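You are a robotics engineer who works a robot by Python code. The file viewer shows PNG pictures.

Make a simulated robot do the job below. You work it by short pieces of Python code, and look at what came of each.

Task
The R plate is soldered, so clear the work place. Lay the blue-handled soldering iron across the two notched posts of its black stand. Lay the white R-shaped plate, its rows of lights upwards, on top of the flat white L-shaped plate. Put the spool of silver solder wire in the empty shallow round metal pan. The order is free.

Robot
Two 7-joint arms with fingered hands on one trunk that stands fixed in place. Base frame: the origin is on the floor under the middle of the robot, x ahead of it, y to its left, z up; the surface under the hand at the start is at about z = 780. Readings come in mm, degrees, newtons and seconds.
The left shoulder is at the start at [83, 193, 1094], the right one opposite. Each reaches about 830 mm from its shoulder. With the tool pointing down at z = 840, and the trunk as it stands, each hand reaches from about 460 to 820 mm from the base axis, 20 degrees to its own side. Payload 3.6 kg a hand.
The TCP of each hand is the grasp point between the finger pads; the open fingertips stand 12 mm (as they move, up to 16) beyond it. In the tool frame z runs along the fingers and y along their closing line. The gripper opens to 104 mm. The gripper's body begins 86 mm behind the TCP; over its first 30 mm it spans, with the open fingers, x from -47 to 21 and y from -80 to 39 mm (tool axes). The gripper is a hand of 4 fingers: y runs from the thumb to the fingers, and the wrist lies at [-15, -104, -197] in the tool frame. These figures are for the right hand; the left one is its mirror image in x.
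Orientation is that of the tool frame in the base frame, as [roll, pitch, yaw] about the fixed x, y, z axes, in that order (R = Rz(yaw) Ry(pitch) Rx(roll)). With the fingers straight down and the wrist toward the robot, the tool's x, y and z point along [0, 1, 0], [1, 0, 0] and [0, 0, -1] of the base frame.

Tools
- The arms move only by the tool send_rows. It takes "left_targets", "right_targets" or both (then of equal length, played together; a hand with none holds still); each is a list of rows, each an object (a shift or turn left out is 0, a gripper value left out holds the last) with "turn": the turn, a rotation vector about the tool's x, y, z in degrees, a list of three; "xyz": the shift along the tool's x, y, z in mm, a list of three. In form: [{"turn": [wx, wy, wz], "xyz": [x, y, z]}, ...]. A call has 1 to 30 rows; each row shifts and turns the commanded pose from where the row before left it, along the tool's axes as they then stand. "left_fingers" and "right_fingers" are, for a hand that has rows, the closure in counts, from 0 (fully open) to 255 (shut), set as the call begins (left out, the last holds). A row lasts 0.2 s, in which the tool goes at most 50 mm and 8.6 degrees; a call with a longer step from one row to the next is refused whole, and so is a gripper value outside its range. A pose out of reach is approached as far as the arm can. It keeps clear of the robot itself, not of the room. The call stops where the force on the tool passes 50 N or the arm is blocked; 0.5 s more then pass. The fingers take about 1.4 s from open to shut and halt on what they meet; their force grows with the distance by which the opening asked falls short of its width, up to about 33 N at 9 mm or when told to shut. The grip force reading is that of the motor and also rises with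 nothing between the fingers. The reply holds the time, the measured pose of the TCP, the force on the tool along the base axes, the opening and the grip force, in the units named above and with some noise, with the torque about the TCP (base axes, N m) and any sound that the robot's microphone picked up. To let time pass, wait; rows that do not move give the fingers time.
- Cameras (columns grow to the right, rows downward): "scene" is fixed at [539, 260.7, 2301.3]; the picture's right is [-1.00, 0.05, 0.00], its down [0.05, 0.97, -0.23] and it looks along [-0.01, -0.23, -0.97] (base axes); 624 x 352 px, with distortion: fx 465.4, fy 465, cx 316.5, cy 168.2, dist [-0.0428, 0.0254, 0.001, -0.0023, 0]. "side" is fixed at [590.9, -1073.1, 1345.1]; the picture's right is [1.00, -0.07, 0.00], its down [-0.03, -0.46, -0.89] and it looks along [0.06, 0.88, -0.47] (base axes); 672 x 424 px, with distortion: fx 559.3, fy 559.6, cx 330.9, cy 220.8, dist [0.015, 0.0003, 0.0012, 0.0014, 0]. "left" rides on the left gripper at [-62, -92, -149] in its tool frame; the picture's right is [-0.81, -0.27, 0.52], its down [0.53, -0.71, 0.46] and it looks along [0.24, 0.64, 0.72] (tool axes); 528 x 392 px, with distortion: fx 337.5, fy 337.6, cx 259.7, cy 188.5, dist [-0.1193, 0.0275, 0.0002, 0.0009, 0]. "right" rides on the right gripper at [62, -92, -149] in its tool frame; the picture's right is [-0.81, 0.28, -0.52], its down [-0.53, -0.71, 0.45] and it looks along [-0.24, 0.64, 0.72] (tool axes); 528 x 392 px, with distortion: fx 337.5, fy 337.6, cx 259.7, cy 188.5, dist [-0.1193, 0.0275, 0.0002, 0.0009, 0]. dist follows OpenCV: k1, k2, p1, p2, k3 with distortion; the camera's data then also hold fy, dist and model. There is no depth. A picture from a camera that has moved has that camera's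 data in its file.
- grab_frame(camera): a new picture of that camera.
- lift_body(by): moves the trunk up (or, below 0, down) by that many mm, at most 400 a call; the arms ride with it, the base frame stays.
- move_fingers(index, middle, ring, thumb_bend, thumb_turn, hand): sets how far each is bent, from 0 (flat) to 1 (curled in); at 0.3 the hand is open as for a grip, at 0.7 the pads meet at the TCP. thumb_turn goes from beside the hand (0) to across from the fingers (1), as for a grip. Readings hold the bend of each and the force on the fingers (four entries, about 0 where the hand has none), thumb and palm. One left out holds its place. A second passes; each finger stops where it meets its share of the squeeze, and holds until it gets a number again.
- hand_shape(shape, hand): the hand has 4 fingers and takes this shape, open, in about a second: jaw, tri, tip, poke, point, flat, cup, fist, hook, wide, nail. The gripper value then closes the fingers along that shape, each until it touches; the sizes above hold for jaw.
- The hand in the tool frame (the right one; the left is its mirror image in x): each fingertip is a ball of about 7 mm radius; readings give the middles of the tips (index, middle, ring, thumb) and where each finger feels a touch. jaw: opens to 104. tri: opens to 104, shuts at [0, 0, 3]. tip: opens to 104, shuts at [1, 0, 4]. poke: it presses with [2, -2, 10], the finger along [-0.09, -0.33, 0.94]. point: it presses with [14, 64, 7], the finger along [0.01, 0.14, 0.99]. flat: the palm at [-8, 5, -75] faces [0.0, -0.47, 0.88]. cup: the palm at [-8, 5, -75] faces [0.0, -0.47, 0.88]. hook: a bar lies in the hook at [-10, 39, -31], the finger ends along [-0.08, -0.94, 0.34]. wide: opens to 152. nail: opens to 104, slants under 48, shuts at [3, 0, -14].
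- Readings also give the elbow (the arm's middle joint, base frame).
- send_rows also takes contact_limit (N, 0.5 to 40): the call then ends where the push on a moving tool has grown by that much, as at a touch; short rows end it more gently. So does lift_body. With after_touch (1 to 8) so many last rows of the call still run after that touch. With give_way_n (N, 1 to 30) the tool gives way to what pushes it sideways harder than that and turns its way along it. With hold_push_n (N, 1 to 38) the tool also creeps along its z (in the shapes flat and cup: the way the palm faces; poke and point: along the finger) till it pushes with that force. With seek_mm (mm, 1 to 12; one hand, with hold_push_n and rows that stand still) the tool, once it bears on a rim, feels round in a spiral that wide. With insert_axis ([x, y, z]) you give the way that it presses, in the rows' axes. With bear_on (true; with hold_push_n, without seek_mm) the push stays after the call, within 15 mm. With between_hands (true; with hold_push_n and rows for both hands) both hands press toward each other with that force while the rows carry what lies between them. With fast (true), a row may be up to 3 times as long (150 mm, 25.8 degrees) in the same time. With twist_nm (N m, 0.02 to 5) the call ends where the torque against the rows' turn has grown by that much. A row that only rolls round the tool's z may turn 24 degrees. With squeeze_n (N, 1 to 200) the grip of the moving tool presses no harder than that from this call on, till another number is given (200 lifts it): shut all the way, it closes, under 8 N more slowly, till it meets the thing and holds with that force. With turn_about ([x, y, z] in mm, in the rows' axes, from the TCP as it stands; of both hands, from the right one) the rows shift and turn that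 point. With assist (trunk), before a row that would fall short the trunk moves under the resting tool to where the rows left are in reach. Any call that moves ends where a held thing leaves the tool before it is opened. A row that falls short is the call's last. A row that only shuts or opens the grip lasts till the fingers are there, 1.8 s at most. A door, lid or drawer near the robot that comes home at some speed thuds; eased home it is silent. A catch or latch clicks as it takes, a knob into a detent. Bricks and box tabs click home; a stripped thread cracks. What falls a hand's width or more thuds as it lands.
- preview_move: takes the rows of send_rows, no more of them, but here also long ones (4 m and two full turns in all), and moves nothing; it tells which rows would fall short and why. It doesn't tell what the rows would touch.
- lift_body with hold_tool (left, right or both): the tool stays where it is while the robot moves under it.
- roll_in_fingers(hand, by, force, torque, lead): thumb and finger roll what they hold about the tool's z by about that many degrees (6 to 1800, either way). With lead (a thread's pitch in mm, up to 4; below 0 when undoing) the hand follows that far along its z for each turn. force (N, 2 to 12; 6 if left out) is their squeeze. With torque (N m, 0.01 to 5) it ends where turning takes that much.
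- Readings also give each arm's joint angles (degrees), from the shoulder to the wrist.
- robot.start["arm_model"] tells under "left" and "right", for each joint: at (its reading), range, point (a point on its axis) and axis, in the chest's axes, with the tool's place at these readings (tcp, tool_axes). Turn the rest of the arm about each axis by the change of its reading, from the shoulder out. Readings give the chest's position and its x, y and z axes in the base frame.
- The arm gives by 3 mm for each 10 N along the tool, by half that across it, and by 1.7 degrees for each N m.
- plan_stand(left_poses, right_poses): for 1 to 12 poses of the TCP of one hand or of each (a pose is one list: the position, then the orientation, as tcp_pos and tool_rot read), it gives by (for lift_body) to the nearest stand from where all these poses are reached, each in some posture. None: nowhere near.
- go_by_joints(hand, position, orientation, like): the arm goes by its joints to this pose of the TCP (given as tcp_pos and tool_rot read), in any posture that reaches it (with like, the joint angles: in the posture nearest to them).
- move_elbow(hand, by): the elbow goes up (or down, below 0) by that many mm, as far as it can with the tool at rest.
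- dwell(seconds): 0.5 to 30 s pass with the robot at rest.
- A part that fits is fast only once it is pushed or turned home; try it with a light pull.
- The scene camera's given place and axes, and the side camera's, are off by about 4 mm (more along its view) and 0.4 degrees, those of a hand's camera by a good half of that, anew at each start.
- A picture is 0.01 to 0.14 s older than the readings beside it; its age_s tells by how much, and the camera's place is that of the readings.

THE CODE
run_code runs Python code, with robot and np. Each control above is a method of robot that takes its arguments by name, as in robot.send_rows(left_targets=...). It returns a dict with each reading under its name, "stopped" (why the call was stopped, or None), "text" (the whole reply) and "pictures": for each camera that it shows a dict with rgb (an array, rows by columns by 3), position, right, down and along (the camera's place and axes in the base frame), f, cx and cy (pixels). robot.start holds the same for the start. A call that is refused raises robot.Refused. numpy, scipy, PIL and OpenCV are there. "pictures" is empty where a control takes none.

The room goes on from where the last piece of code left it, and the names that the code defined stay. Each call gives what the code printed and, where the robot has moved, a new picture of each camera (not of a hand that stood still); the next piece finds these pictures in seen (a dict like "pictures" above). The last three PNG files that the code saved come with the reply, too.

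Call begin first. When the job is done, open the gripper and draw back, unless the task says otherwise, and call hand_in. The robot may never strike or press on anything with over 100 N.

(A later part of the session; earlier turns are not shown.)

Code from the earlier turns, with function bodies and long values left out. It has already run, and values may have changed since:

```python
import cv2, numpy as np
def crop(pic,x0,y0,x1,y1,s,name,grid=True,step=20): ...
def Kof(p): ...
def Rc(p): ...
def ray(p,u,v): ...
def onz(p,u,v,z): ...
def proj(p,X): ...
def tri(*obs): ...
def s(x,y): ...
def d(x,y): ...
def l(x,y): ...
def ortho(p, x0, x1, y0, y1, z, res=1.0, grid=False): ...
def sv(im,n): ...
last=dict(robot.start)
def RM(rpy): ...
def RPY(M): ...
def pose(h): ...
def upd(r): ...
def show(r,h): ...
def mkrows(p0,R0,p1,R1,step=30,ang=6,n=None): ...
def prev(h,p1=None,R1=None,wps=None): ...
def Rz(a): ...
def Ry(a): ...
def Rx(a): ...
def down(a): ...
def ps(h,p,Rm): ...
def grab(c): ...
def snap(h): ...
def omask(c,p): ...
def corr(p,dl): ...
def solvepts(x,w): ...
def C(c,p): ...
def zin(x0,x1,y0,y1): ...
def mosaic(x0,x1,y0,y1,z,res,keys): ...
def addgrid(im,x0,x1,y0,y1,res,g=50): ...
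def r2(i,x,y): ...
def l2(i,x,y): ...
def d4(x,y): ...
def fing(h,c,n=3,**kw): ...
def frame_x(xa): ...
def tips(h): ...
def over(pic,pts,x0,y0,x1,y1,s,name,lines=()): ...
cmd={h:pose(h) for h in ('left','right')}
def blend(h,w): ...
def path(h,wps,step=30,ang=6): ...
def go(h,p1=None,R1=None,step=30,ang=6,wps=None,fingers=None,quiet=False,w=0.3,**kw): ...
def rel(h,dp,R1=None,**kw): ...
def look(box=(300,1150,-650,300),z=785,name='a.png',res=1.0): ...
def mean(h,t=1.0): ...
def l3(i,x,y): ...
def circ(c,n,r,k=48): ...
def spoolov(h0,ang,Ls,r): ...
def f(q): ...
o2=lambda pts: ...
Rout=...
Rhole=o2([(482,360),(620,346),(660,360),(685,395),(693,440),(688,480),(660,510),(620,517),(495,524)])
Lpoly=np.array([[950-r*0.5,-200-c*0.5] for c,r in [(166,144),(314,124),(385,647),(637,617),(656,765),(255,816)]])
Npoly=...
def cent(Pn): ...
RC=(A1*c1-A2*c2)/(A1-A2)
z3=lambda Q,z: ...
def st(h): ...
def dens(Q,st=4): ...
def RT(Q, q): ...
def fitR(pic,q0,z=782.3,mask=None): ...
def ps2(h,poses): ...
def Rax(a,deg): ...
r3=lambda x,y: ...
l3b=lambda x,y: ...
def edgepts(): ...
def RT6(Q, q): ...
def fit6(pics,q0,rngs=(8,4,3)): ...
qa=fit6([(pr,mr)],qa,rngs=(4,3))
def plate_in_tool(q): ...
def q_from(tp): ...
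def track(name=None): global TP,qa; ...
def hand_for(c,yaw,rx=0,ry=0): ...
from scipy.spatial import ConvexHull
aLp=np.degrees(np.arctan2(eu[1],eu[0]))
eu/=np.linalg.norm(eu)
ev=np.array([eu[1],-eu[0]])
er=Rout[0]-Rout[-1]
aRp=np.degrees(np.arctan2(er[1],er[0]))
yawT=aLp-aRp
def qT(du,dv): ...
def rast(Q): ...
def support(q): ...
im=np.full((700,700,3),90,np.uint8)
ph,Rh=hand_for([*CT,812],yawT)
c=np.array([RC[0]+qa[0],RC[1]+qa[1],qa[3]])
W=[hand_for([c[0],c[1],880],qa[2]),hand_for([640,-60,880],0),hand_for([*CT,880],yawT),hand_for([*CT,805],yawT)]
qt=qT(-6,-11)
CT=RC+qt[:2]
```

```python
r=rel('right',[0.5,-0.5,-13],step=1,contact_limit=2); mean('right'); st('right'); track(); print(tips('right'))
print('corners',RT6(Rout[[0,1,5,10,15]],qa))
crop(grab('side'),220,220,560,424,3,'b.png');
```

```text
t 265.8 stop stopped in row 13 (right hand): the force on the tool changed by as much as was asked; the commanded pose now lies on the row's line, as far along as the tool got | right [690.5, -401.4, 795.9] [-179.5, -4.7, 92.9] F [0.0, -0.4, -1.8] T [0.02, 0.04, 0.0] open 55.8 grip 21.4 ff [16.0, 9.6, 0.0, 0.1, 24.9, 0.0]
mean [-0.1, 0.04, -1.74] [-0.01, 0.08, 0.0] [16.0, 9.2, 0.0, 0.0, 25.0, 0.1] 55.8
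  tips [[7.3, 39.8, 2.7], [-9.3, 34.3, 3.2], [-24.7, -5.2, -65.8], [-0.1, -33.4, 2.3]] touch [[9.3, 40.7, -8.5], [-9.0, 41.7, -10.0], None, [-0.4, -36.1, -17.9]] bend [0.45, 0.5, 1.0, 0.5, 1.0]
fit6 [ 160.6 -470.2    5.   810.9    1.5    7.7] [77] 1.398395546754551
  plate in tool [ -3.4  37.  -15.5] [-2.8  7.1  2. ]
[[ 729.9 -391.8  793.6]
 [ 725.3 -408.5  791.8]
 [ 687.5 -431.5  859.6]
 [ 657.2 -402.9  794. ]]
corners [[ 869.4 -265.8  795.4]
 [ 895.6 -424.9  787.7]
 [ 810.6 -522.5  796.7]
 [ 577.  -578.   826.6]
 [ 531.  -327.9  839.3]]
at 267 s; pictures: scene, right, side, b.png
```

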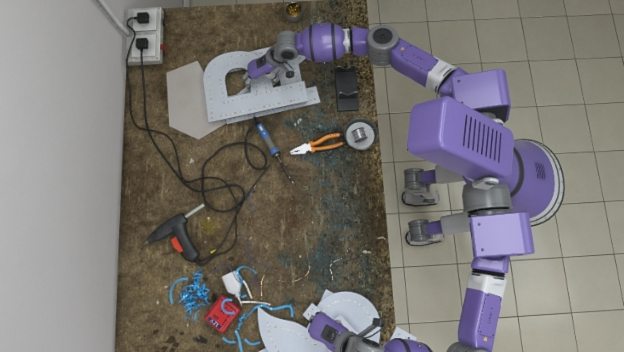

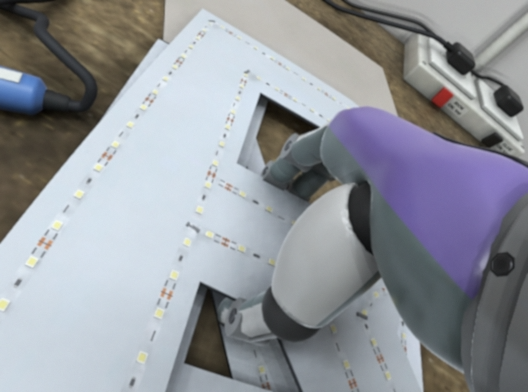

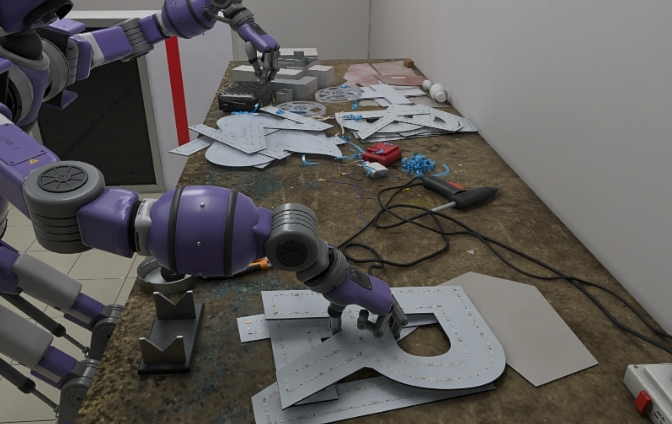

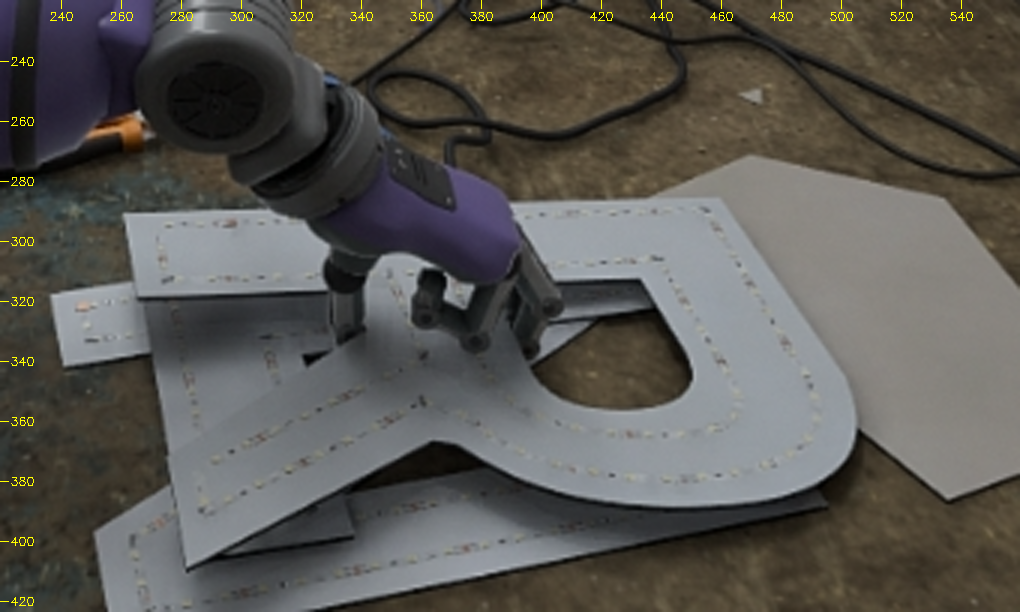

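```python
ims=[]
for c_ in (118,106,94,82):
    r=fing('right',c_,3); show(r,'right'); st('right'); print([ln for ln in r['text'].split('\n') if 'sound' in ln or 'thud' in ln])
    ims.append(crop(grab('side'),240,270,520,424,2,'b.png',grid=False))
sv(np.vstack([np.hstack(ims[:2]),np.hstack(ims[2:])]),'b.png')
```

```text
t 267.9 stop None | right [690.8, -401.4, 796.3] [-179.7, -4.5, 92.8] F [-0.2, -0.8, -0.1] T [-0.02, 0.01, 0.02] open 58.4 grip 11.8 ff [9.5, 9.2, 0.0, 0.1, 15.8, 0.0]
  tips [[9.3, 41.0, 4.4], [-9.3, 34.3, 3.2], [-25.5, -7.1, -60.9], [0.4, -33.5, 1.8]] touch [[8.8, 40.9, -8.2], [-10.1, 38.4, 0.9], None, [-0.1, -36.0, -17.3]] bend [0.44, 0.49, 0.99, 0.49, 1.0]
[]
t 269.0 stop None | right [690.5, -401.4, 796.0] [-179.6, -4.6, 92.8] F [-1.2, 0.8, -0.1] T [0.0, 0.0, 0.02] open 59.4 grip 0.1 ff [0.7, 4.6, 0.0, 0.1, 2.2, 0.0]
  tips [[9.1, 42.9, 3.1], [-9.0, 34.7, 3.4], [-25.6, -6.9, -60.6], [-0.2, -36.9, 1.9]] touch [[9.4, 40.7, -11.8], [-11.0, 37.0, 1.5], None, [0.2, -36.0, -18.8]] bend [0.43, 0.49, 0.98, 0.5, 1.0]
[]
t 269.9 stop None | right [690.6, -401.3, 796.4] [-179.7, -4.6, 92.9] F [-2.0, 0.1, 2.1] T [-0.03, -0.08, -0.02] open 65.4 grip 0.0 ff [0.5, 5.3, 0.0, 0.0, 1.0, 0.0]
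  tips [[8.6, 45.0, 3.7], [-8.6, 38.1, 3.6], [-25.6, -6.9, -60.6], [0.0, -37.9, 2.6]] touch [[8.9, 40.7, -10.6], [-10.7, 38.8, 6.4], None, [1.3, -36.3, -18.4]] bend [0.41, 0.46, 0.98, 0.47, 0.99]
[]
t 271.2 stop None | right [690.3, -401.2, 797.0] [-179.3, -4.7, 92.8] F [0.8, -0.3, 3.4] T [-0.03, 0.1, 0.06] open 71.2 grip 8.3 ff [3.6, 4.9, 0.0, 0.1, 8.6, 0.0]
  tips [[8.1, 42.5, 4.1], [-8.5, 44.4, 4.0], [-25.4, -6.9, -58.9], [0.0, -43.0, 2.7]] touch [[7.9, 39.2, 6.0], [-8.2, 40.1, 4.2], None, [0.0, -38.4, 6.0]] bend [0.42, 0.41, 0.97, 0.43, 0.99]
[]
at 271 s; pictures: scene, right, side, b.png
```

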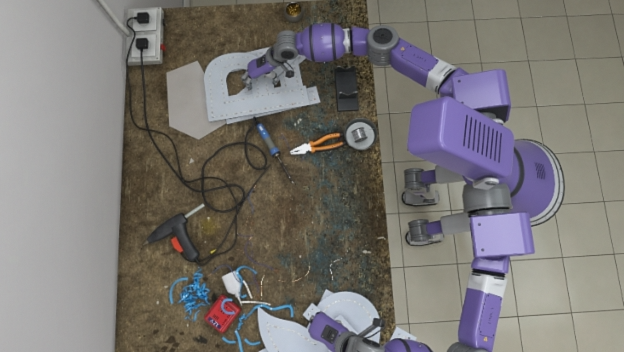

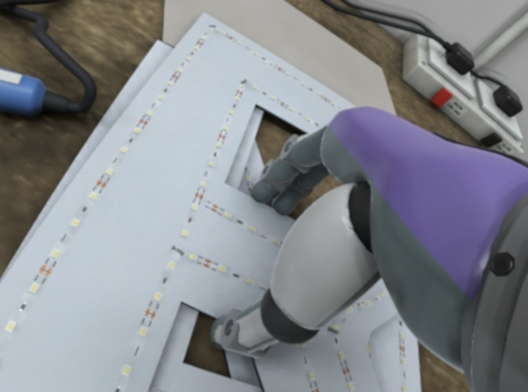

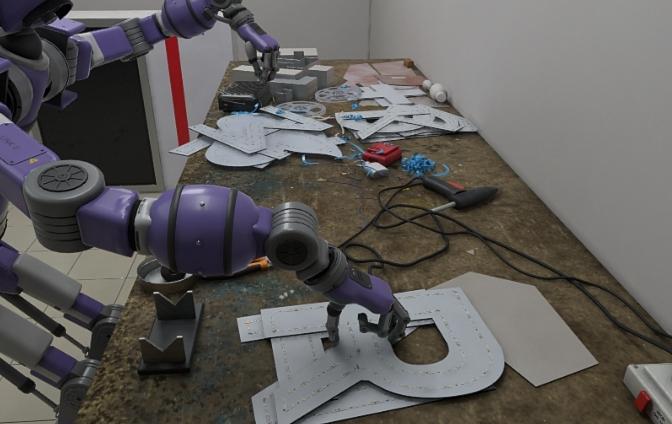

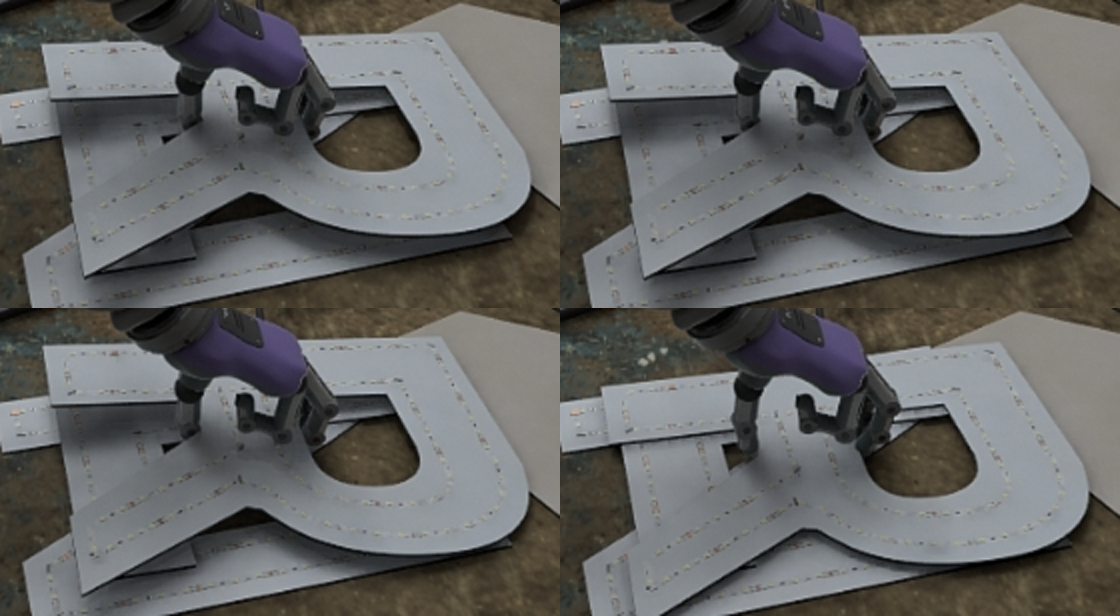

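```python
r=fing('right',66,3); show(r,'right'); st('right')
cmd['right']=pose('right')
r=rel('right',[0,0,1.5],step=1,fingers=48); st('right')
r=rel('right',[0,0,20],step=3)
go('right',[660,-400,900],down(3),step=15,ang=2)
pr=C('right',snap('right')); crop(pr,0,0,528,392,2,'a.png')
crop(grab('side'),220,250,560,424,3,'b.png');
```

```text
t 272.4 stop None | right [689.1, -401.5, 798.0] [-179.4, -4.6, 92.8] F [-1.0, -0.7, 1.9] T [-0.01, -0.09, -0.01] open 75.3 grip 0.1 ff [0.1, 2.3, 0.0, 0.0, 0.1, 0.0]
  tips [[9.0, 46.2, 3.6], [-7.7, 46.6, 3.5], [-25.4, -6.9, -58.9], [0.0, -45.7, 2.8]] touch [None, [-10.0, 47.0, 12.7], None, None] bend [0.4, 0.4, 0.97, 0.42, 0.99]
t 273.5 stop None | right [692.2, -403.0, 797.7] [-179.2, -4.7, 92.8] F [0.3, -0.5, -0.2] T [0.0, 0.02, 0.01] open 83.1 grip 0.0 ff [0.0, 0.0, 0.1, 0.1, 0.1, 0.0]
  tips [[8.5, 48.6, 3.8], [-9.1, 51.5, 3.8], [-25.1, -6.6, -55.5], [-0.1, -49.8, 3.1]] touch [None, [-10.0, 47.0, 12.7], None, None] bend [0.37, 0.36, 0.95, 0.39, 0.99]
t 275.3 stop None | right [690.7, -402.2, 816.2] [-179.2, -4.7, 92.9] F [0.6, 0.8, 0.0] T [0.01, 0.02, -0.01] open 82.3 grip 0.0 ff [0.0, 0.0, 0.0, 0.0, 0.0, 0.0]
t 276.8 stop None | right [661.1, -400.2, 899.2] [179.9, 0.1, 92.8] F [-0.3, 0.3, 0.2] T [0.02, -0.01, 0.03] open 82.3 grip 0.0 ff [0.0, 0.1, 0.1, 0.1, 0.1, 0.0]
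at 277 s; pictures: scene, right, side, a.png, b.png
```

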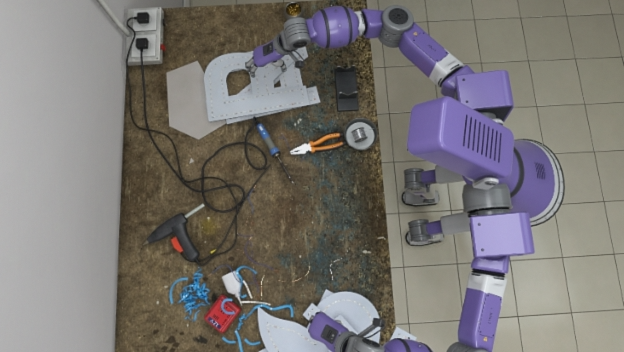

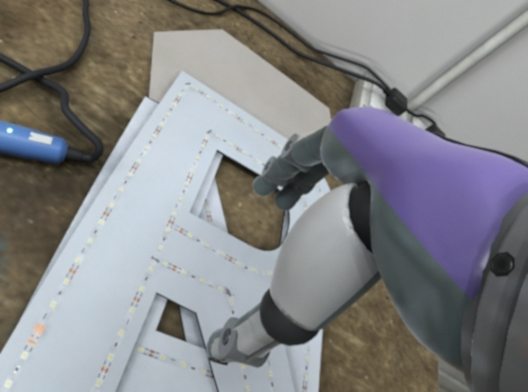

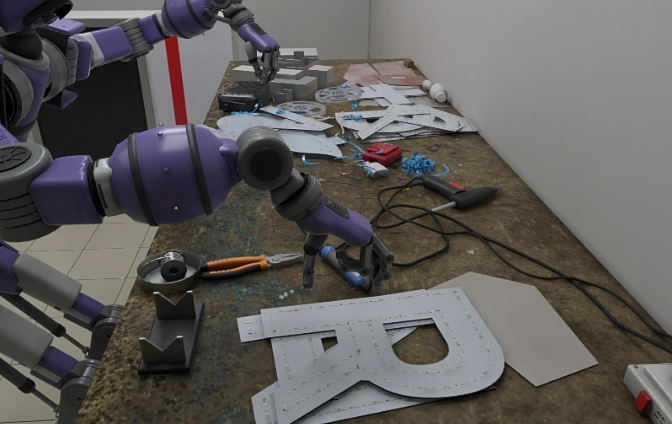

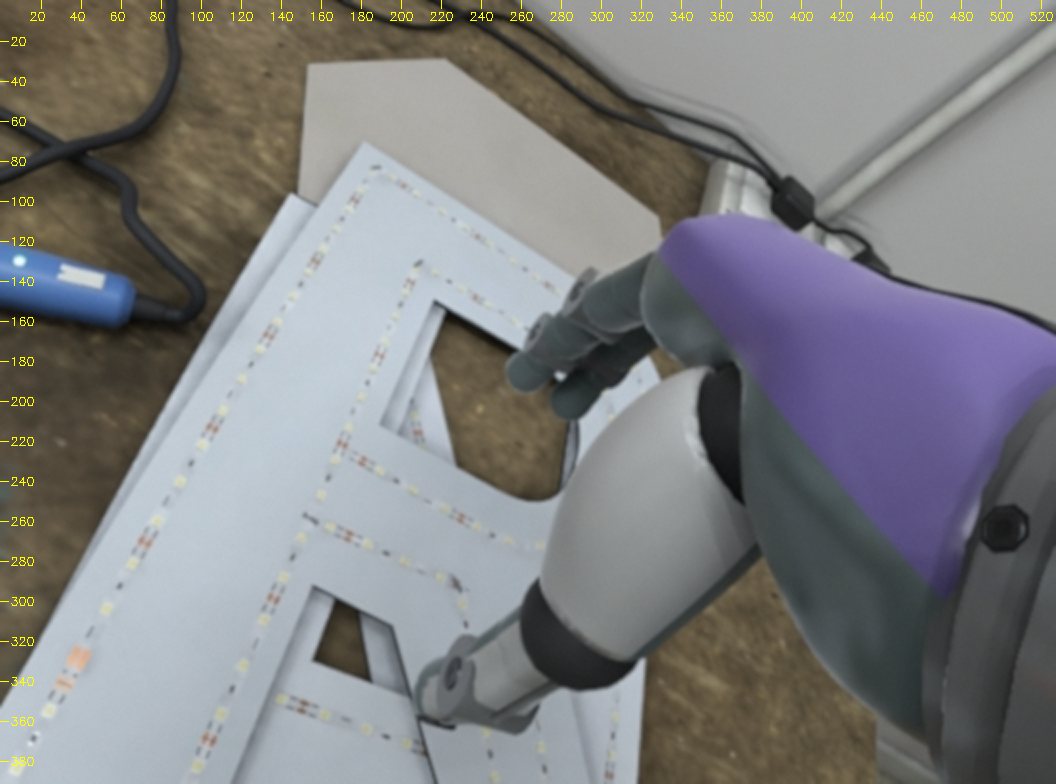

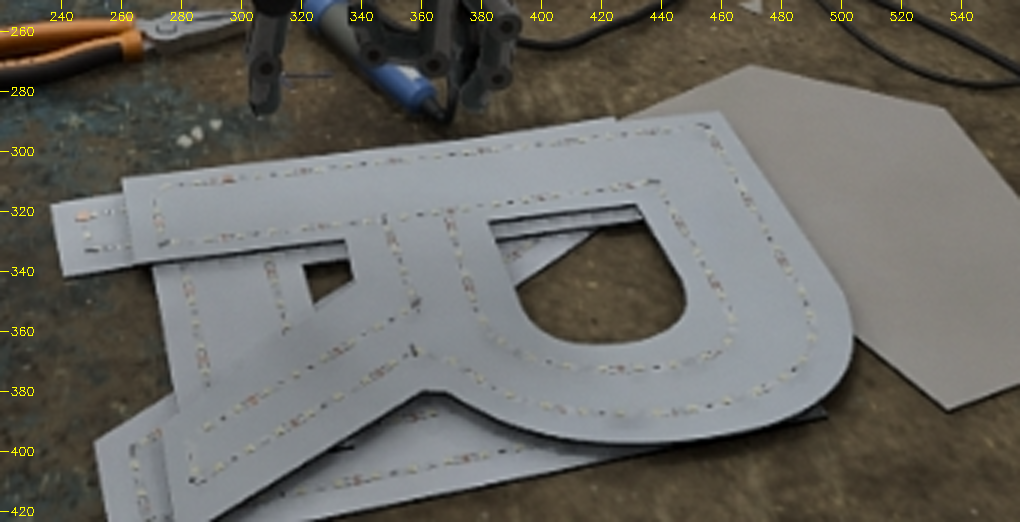

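```python
fing('right',150,1,squeeze_n=200)
go('right',[670,-250,900],down(30),step=25,ang=5); pA=C('right',snap('right'))
go('right',[665,-185,860],down(33),step=15,ang=5); pB=C('right',snap('right'))
crop(pA,0,0,400,392,3,'a.png'); crop(pB,0,0,400,392,3,'b.png');
```

```text
t 280.8 stop None | right [671.1, -250.5, 896.9] [179.7, -0.1, 120.0] F [0.5, 0.8, 0.8] T [0.0, -0.03, 0.03] open 40.8 grip 0.0 ff [0.0, 0.1, 0.1, 0.1, 0.0, 0.0]
t 282.8 stop None | right [665.4, -182.8, 860.8] [179.8, -0.1, 122.7] F [-0.6, 0.5, -0.4] T [-0.01, -0.04, 0.0] open 40.8 grip 0.2 ff [0.0, 0.0, 0.0, 0.1, 0.2, 0.1]
at 283 s; pictures: scene, right, side, a.png, b.png
```

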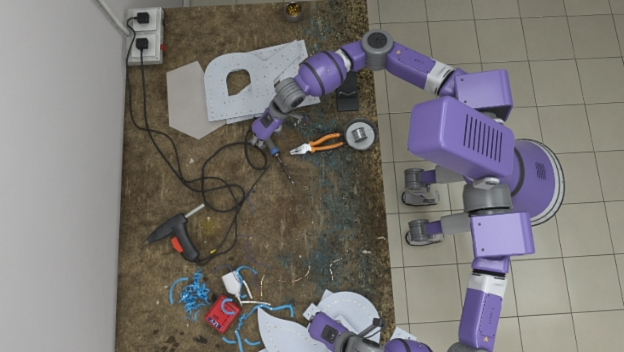

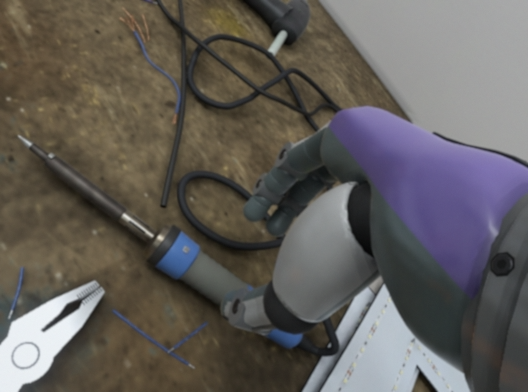

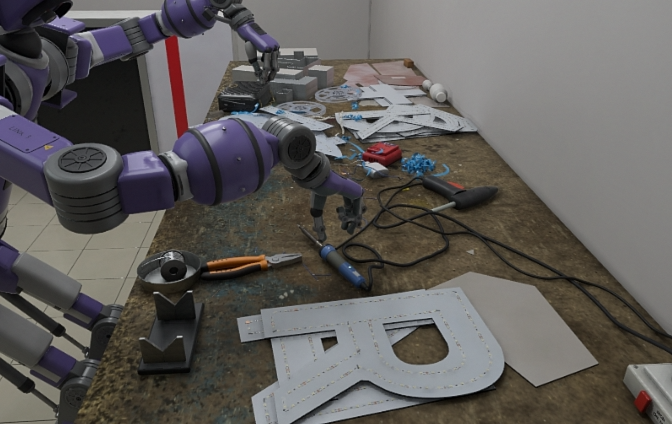

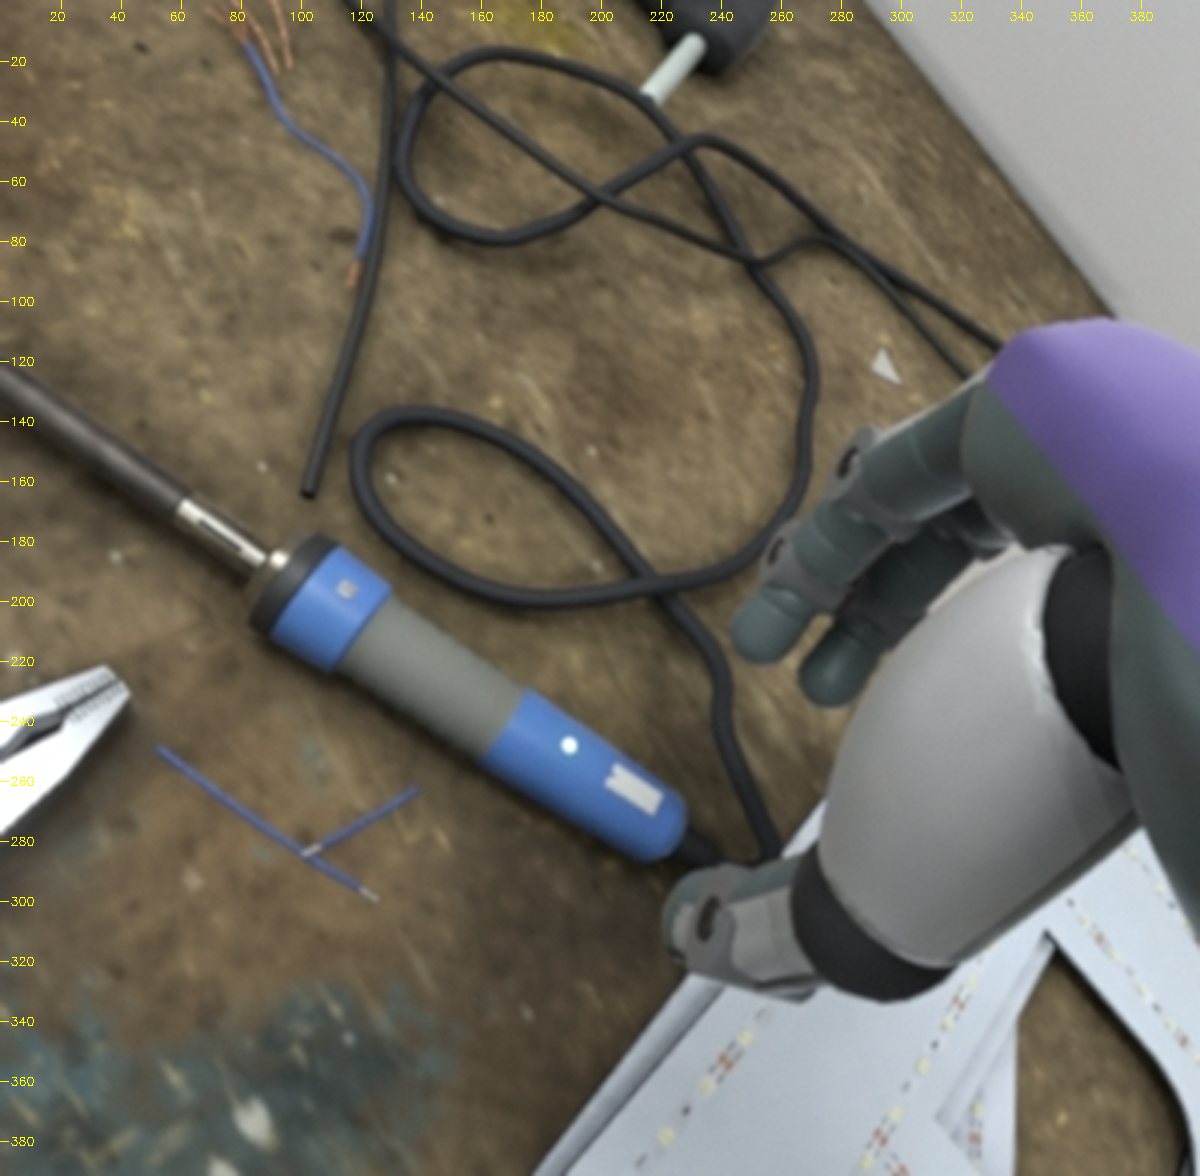

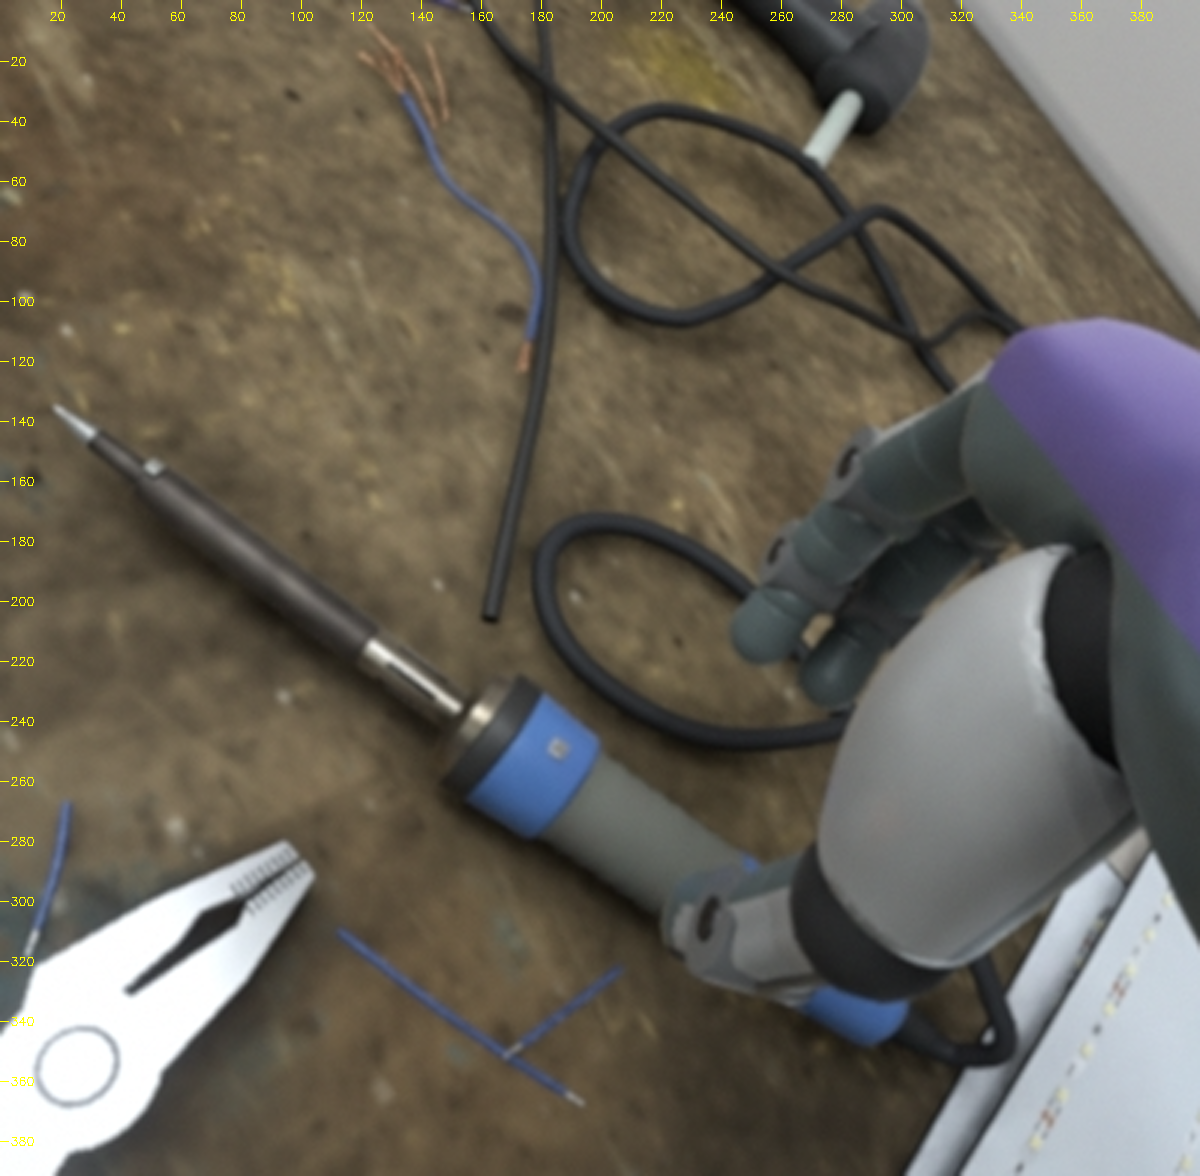

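```python
a3=lambda x,y:(pA,x/3-.5,y/3-.5); b3=lambda x,y:(pB,x/3-.5,y/3-.5)
pD=C('side',seen['side'])
print('screw',tri(a3(347,589),b3(559,748)))
tipI=tri(b3(53,405),(pD,298.5,224.5)); print('tip',tipI)
print('shaft step',tri(a3(181,510),b3(366,652)))
endI=onz(*a3(675,836),790.6); print('end',endI,onz(*b3(897,1026),790.6),'led',onz(*a3(569,745),803))
tipI=tipI[0]; ax=tipI-endI; print(np.linalg.norm(ax)); ax/=np.linalg.norm(ax); E0=tipI-243*ax; print(ax*100,E0)
prof=[(0,9),(10,11.3),(56,12),(103,11.5),(103,13.5),(122,15),(128,15),(134,5),(134,4),(160,4),(160,5),(215,5),(215,3),(243,0.5)]
def ironlines(E,a): return [circ(E+s_*a,a,r_,24) for s_,r_ in prof]+[np.array([E+s_*a for s_ in range(0,244,9)])]
over(pB,[],0,100,400,392,3,'b.png',ironlines(E0,ax)); over(pA,[],0,100,400,392,3,'a.png',ironlines(E0,ax));
```

```text
screw (array([ 657. , -158.6,  809. ]), array([0.7, 0.7]))
tip (array([599.7, -39.6, 796.9]), array([0.9, 0.9]))
shaft step (array([ 633.7, -119. ,  799.3]), array([0.5, 0.5]))
end [ 707.  -257.5  790.6] [ 707.4 -260.   790.6] led [ 688.2 -220.8  803. ]
242.93550951467975
[-44.2  89.7   2.6] [ 707.  -257.6  790.6]
at 283 s; pictures: b.png, a.png
```

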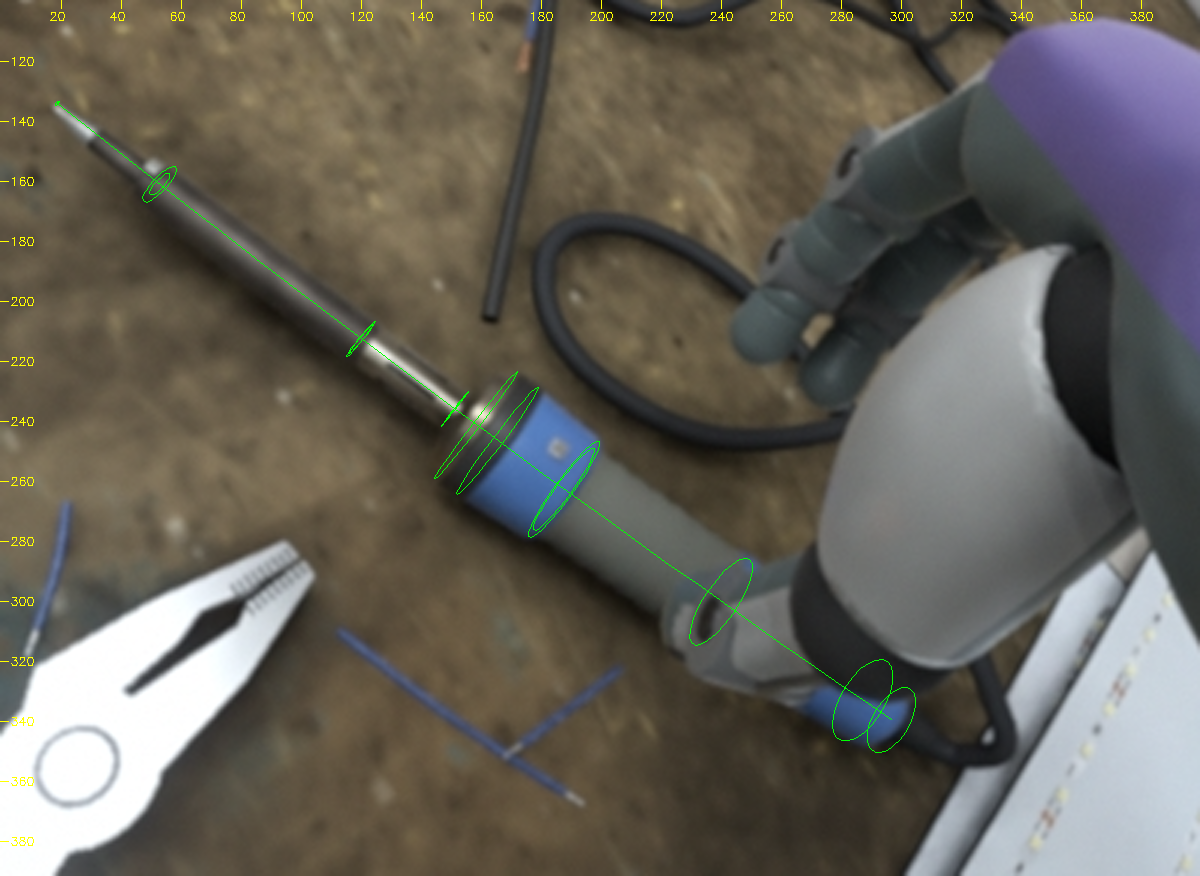

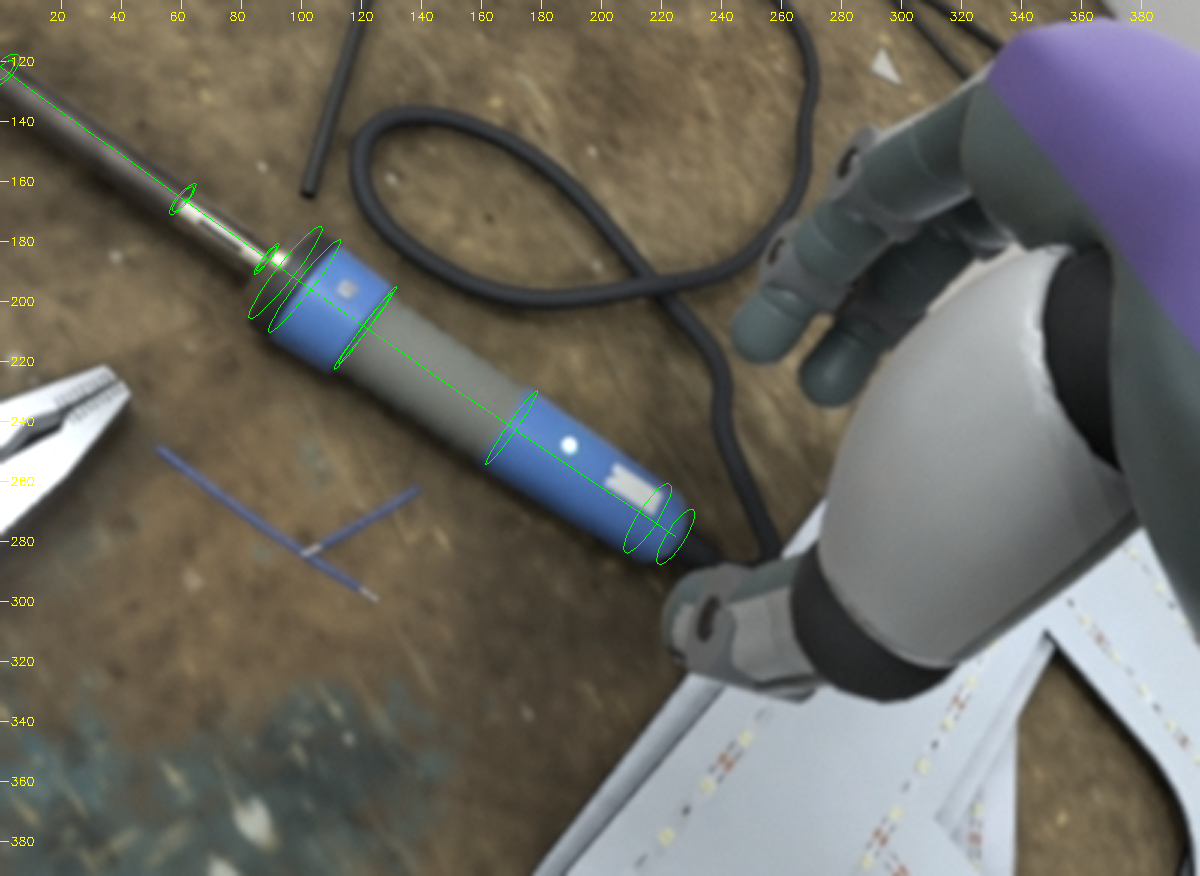

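```python
Rg=frame_x(ax); Pg=E0+85*ax+np.array([-0.5,-0.3,1.8]); print(Pg,RPY(Rg))
go('right',Pg+[0,0,25],Rg,step=12,ang=3)
r=go('right',Pg,Rg,step=4,contact_limit=4)
if np.linalg.norm(pose('right')[0]-Pg)>1.5: rel('right',Pg-pose('right')[0],step=2)
r=fing('right',255,6,squeeze_n=22); show(r,'right'); st('right')
rel('right',[0,0,15],step=4); rel('right',[0,0,60],step=12); mean('right'); st('right')
p=C('right',grab('right')); crop(p,0,60,400,392,3,'a.png');
```

```text
[ 669.  -181.6  794.6] [180.   -1.5 116.2]
t 284.5 stop None | right [669.1, -182.3, 819.8] [-179.8, -1.6, 116.1] F [-0.4, 0.1, -0.2] T [0.03, 0.02, -0.02] open 40.8 grip 0.0 ff [0.0, 0.0, 0.0, 0.1, 0.0, 0.0]
t 286.3 stop None | right [670.2, -184.1, 794.8] [-179.8, -1.6, 116.1] F [-0.3, 0.0, 0.2] T [0.0, -0.02, -0.02] open 40.8 grip 0.0 ff [0.0, 0.0, 0.1, 0.0, 0.1, 0.0]
t 286.9 stop None | right [670.1, -179.0, 794.5] [-179.8, -1.6, 116.1] F [-1.0, 1.0, -0.1] T [-0.01, -0.01, -0.01] open 40.8 grip 0.0 ff [0.0, 0.0, 0.0, 0.0, 0.0, 0.0]
t 289.1 stop None | right [670.1, -179.0, 794.5] [-179.8, -1.6, 116.1] F [-0.6, -0.4, 1.0] T [0.01, 0.01, -0.01] open 14.8 grip 21.7 ff [9.8, 10.4, 0.1, 0.0, 20.0, 0.0]
  tips [[9.4, 16.7, 3.6], [-8.0, 16.0, 4.1], [-24.4, -6.8, -62.9], [-0.3, -15.6, 3.2]] touch [[9.3, 12.3, 2.4], [-8.6, 12.4, 2.1], None, [0.1, -10.3, 1.4]] bend [0.63, 0.63, 1.0, 0.65, 1.0]
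t 290.2 stop None | right [666.8, -179.6, 809.9] [-179.8, -1.6, 116.1] F [0.3, 0.3, -0.9] T [-0.01, 0.08, -0.04] open 14.8 grip 21.7 ff [9.6, 11.0, 0.0, 0.0, 20.4, 0.0]
t 291.6 stop None | right [668.8, -180.0, 868.8] [-179.8, -1.6, 116.1] F [0.6, -0.9, -1.1] T [-0.03, 0.0, 0.0] open 14.9 grip 21.1 ff [10.2, 10.8, 0.1, 0.1, 20.7, 0.0]
mean [0.25, 0.23, -1.09] [0.02, 0.06, -0.01] [10.1, 10.8, 0.1, 0.0, 20.6, 0.0] 14.9
  tips [[7.9, 15.8, 3.9], [-8.6, 15.1, 4.4], [-26.1, -3.7, -65.5], [-0.3, -15.6, 3.2]] touch [[9.3, 11.8, 3.3], [-9.7, 10.5, 2.8], None, [0.7, -10.0, 1.9]] bend [0.63, 0.64, 1.0, 0.65, 1.0]
at 293 s; pictures: scene, right, side, a.png
```

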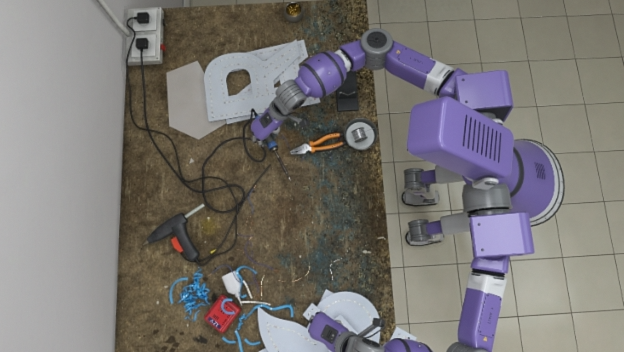

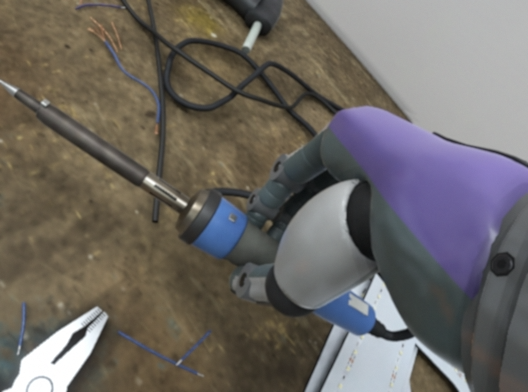

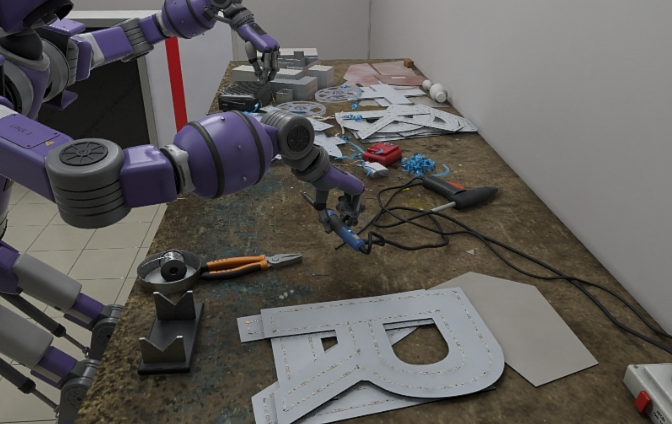

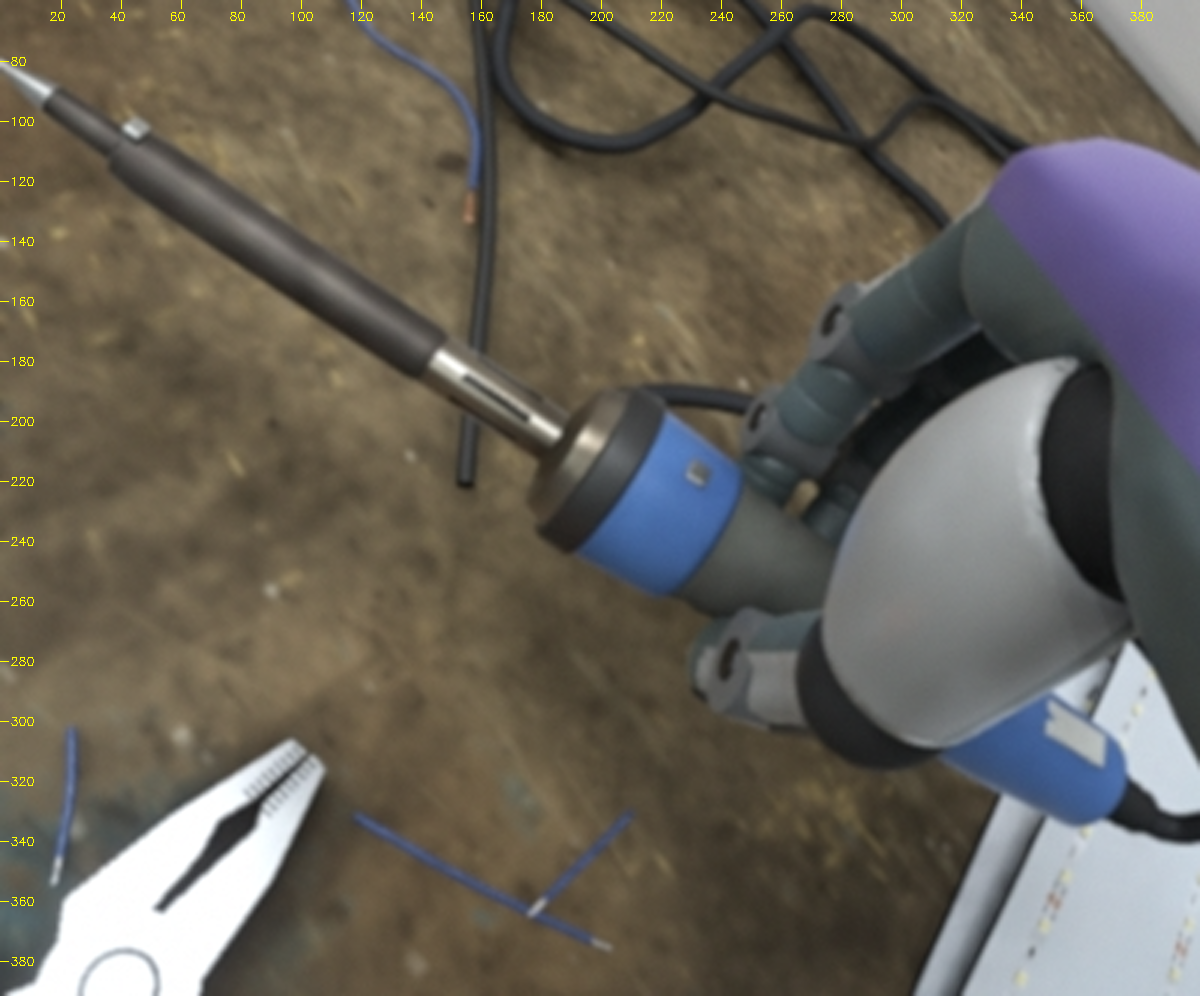

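```python
go('right',wps=[([640,-190,910],down(22)),([520,-250,910],down(10))],step=14,ang=3); mean('right',2)
go('right',[430,-340,905],down(3),step=12,ang=3); mean('right',2); print(last['right_elbow'],last['right_joint angles'])
look(name='a.png'); crop(grab('side'),120,170,560,424,2.5,'b.png');
```

```text
t 295.8 stop None | right [518.0, -250.1, 908.3] [179.6, 0.0, 100.2] F [-0.3, 0.2, -0.9] T [-0.01, 0.01, 0.01] open 14.3 grip 21.6 ff [8.6, 12.6, 0.0, 0.0, 20.8, 0.1]
mean [0.26, 0.3, -0.93] [0.01, 0.0, 0.04] [9.2, 11.6, 0.0, 0.1, 20.2, 0.0] 14.4
t 300.5 stop None | right [430.4, -340.4, 905.1] [179.9, -0.3, 93.2] F [0.2, 0.2, -1.4] T [0.05, 0.02, 0.01] open 14.4 grip 22.3 ff [8.8, 11.7, 0.1, 0.1, 19.8, 0.0]
mean [0.11, 0.17, -0.91] [0.01, 0.0, 0.08] [8.6, 12.7, 0.0, 0.1, 20.7, 0.1] 14.9
[75.4, -505.1, 1101.7] [108.0, 96.9, -73.9, 132.2, 70.1, -58.9, 38.7]
at 302 s; pictures: scene, right, side, a.png, b.png
```

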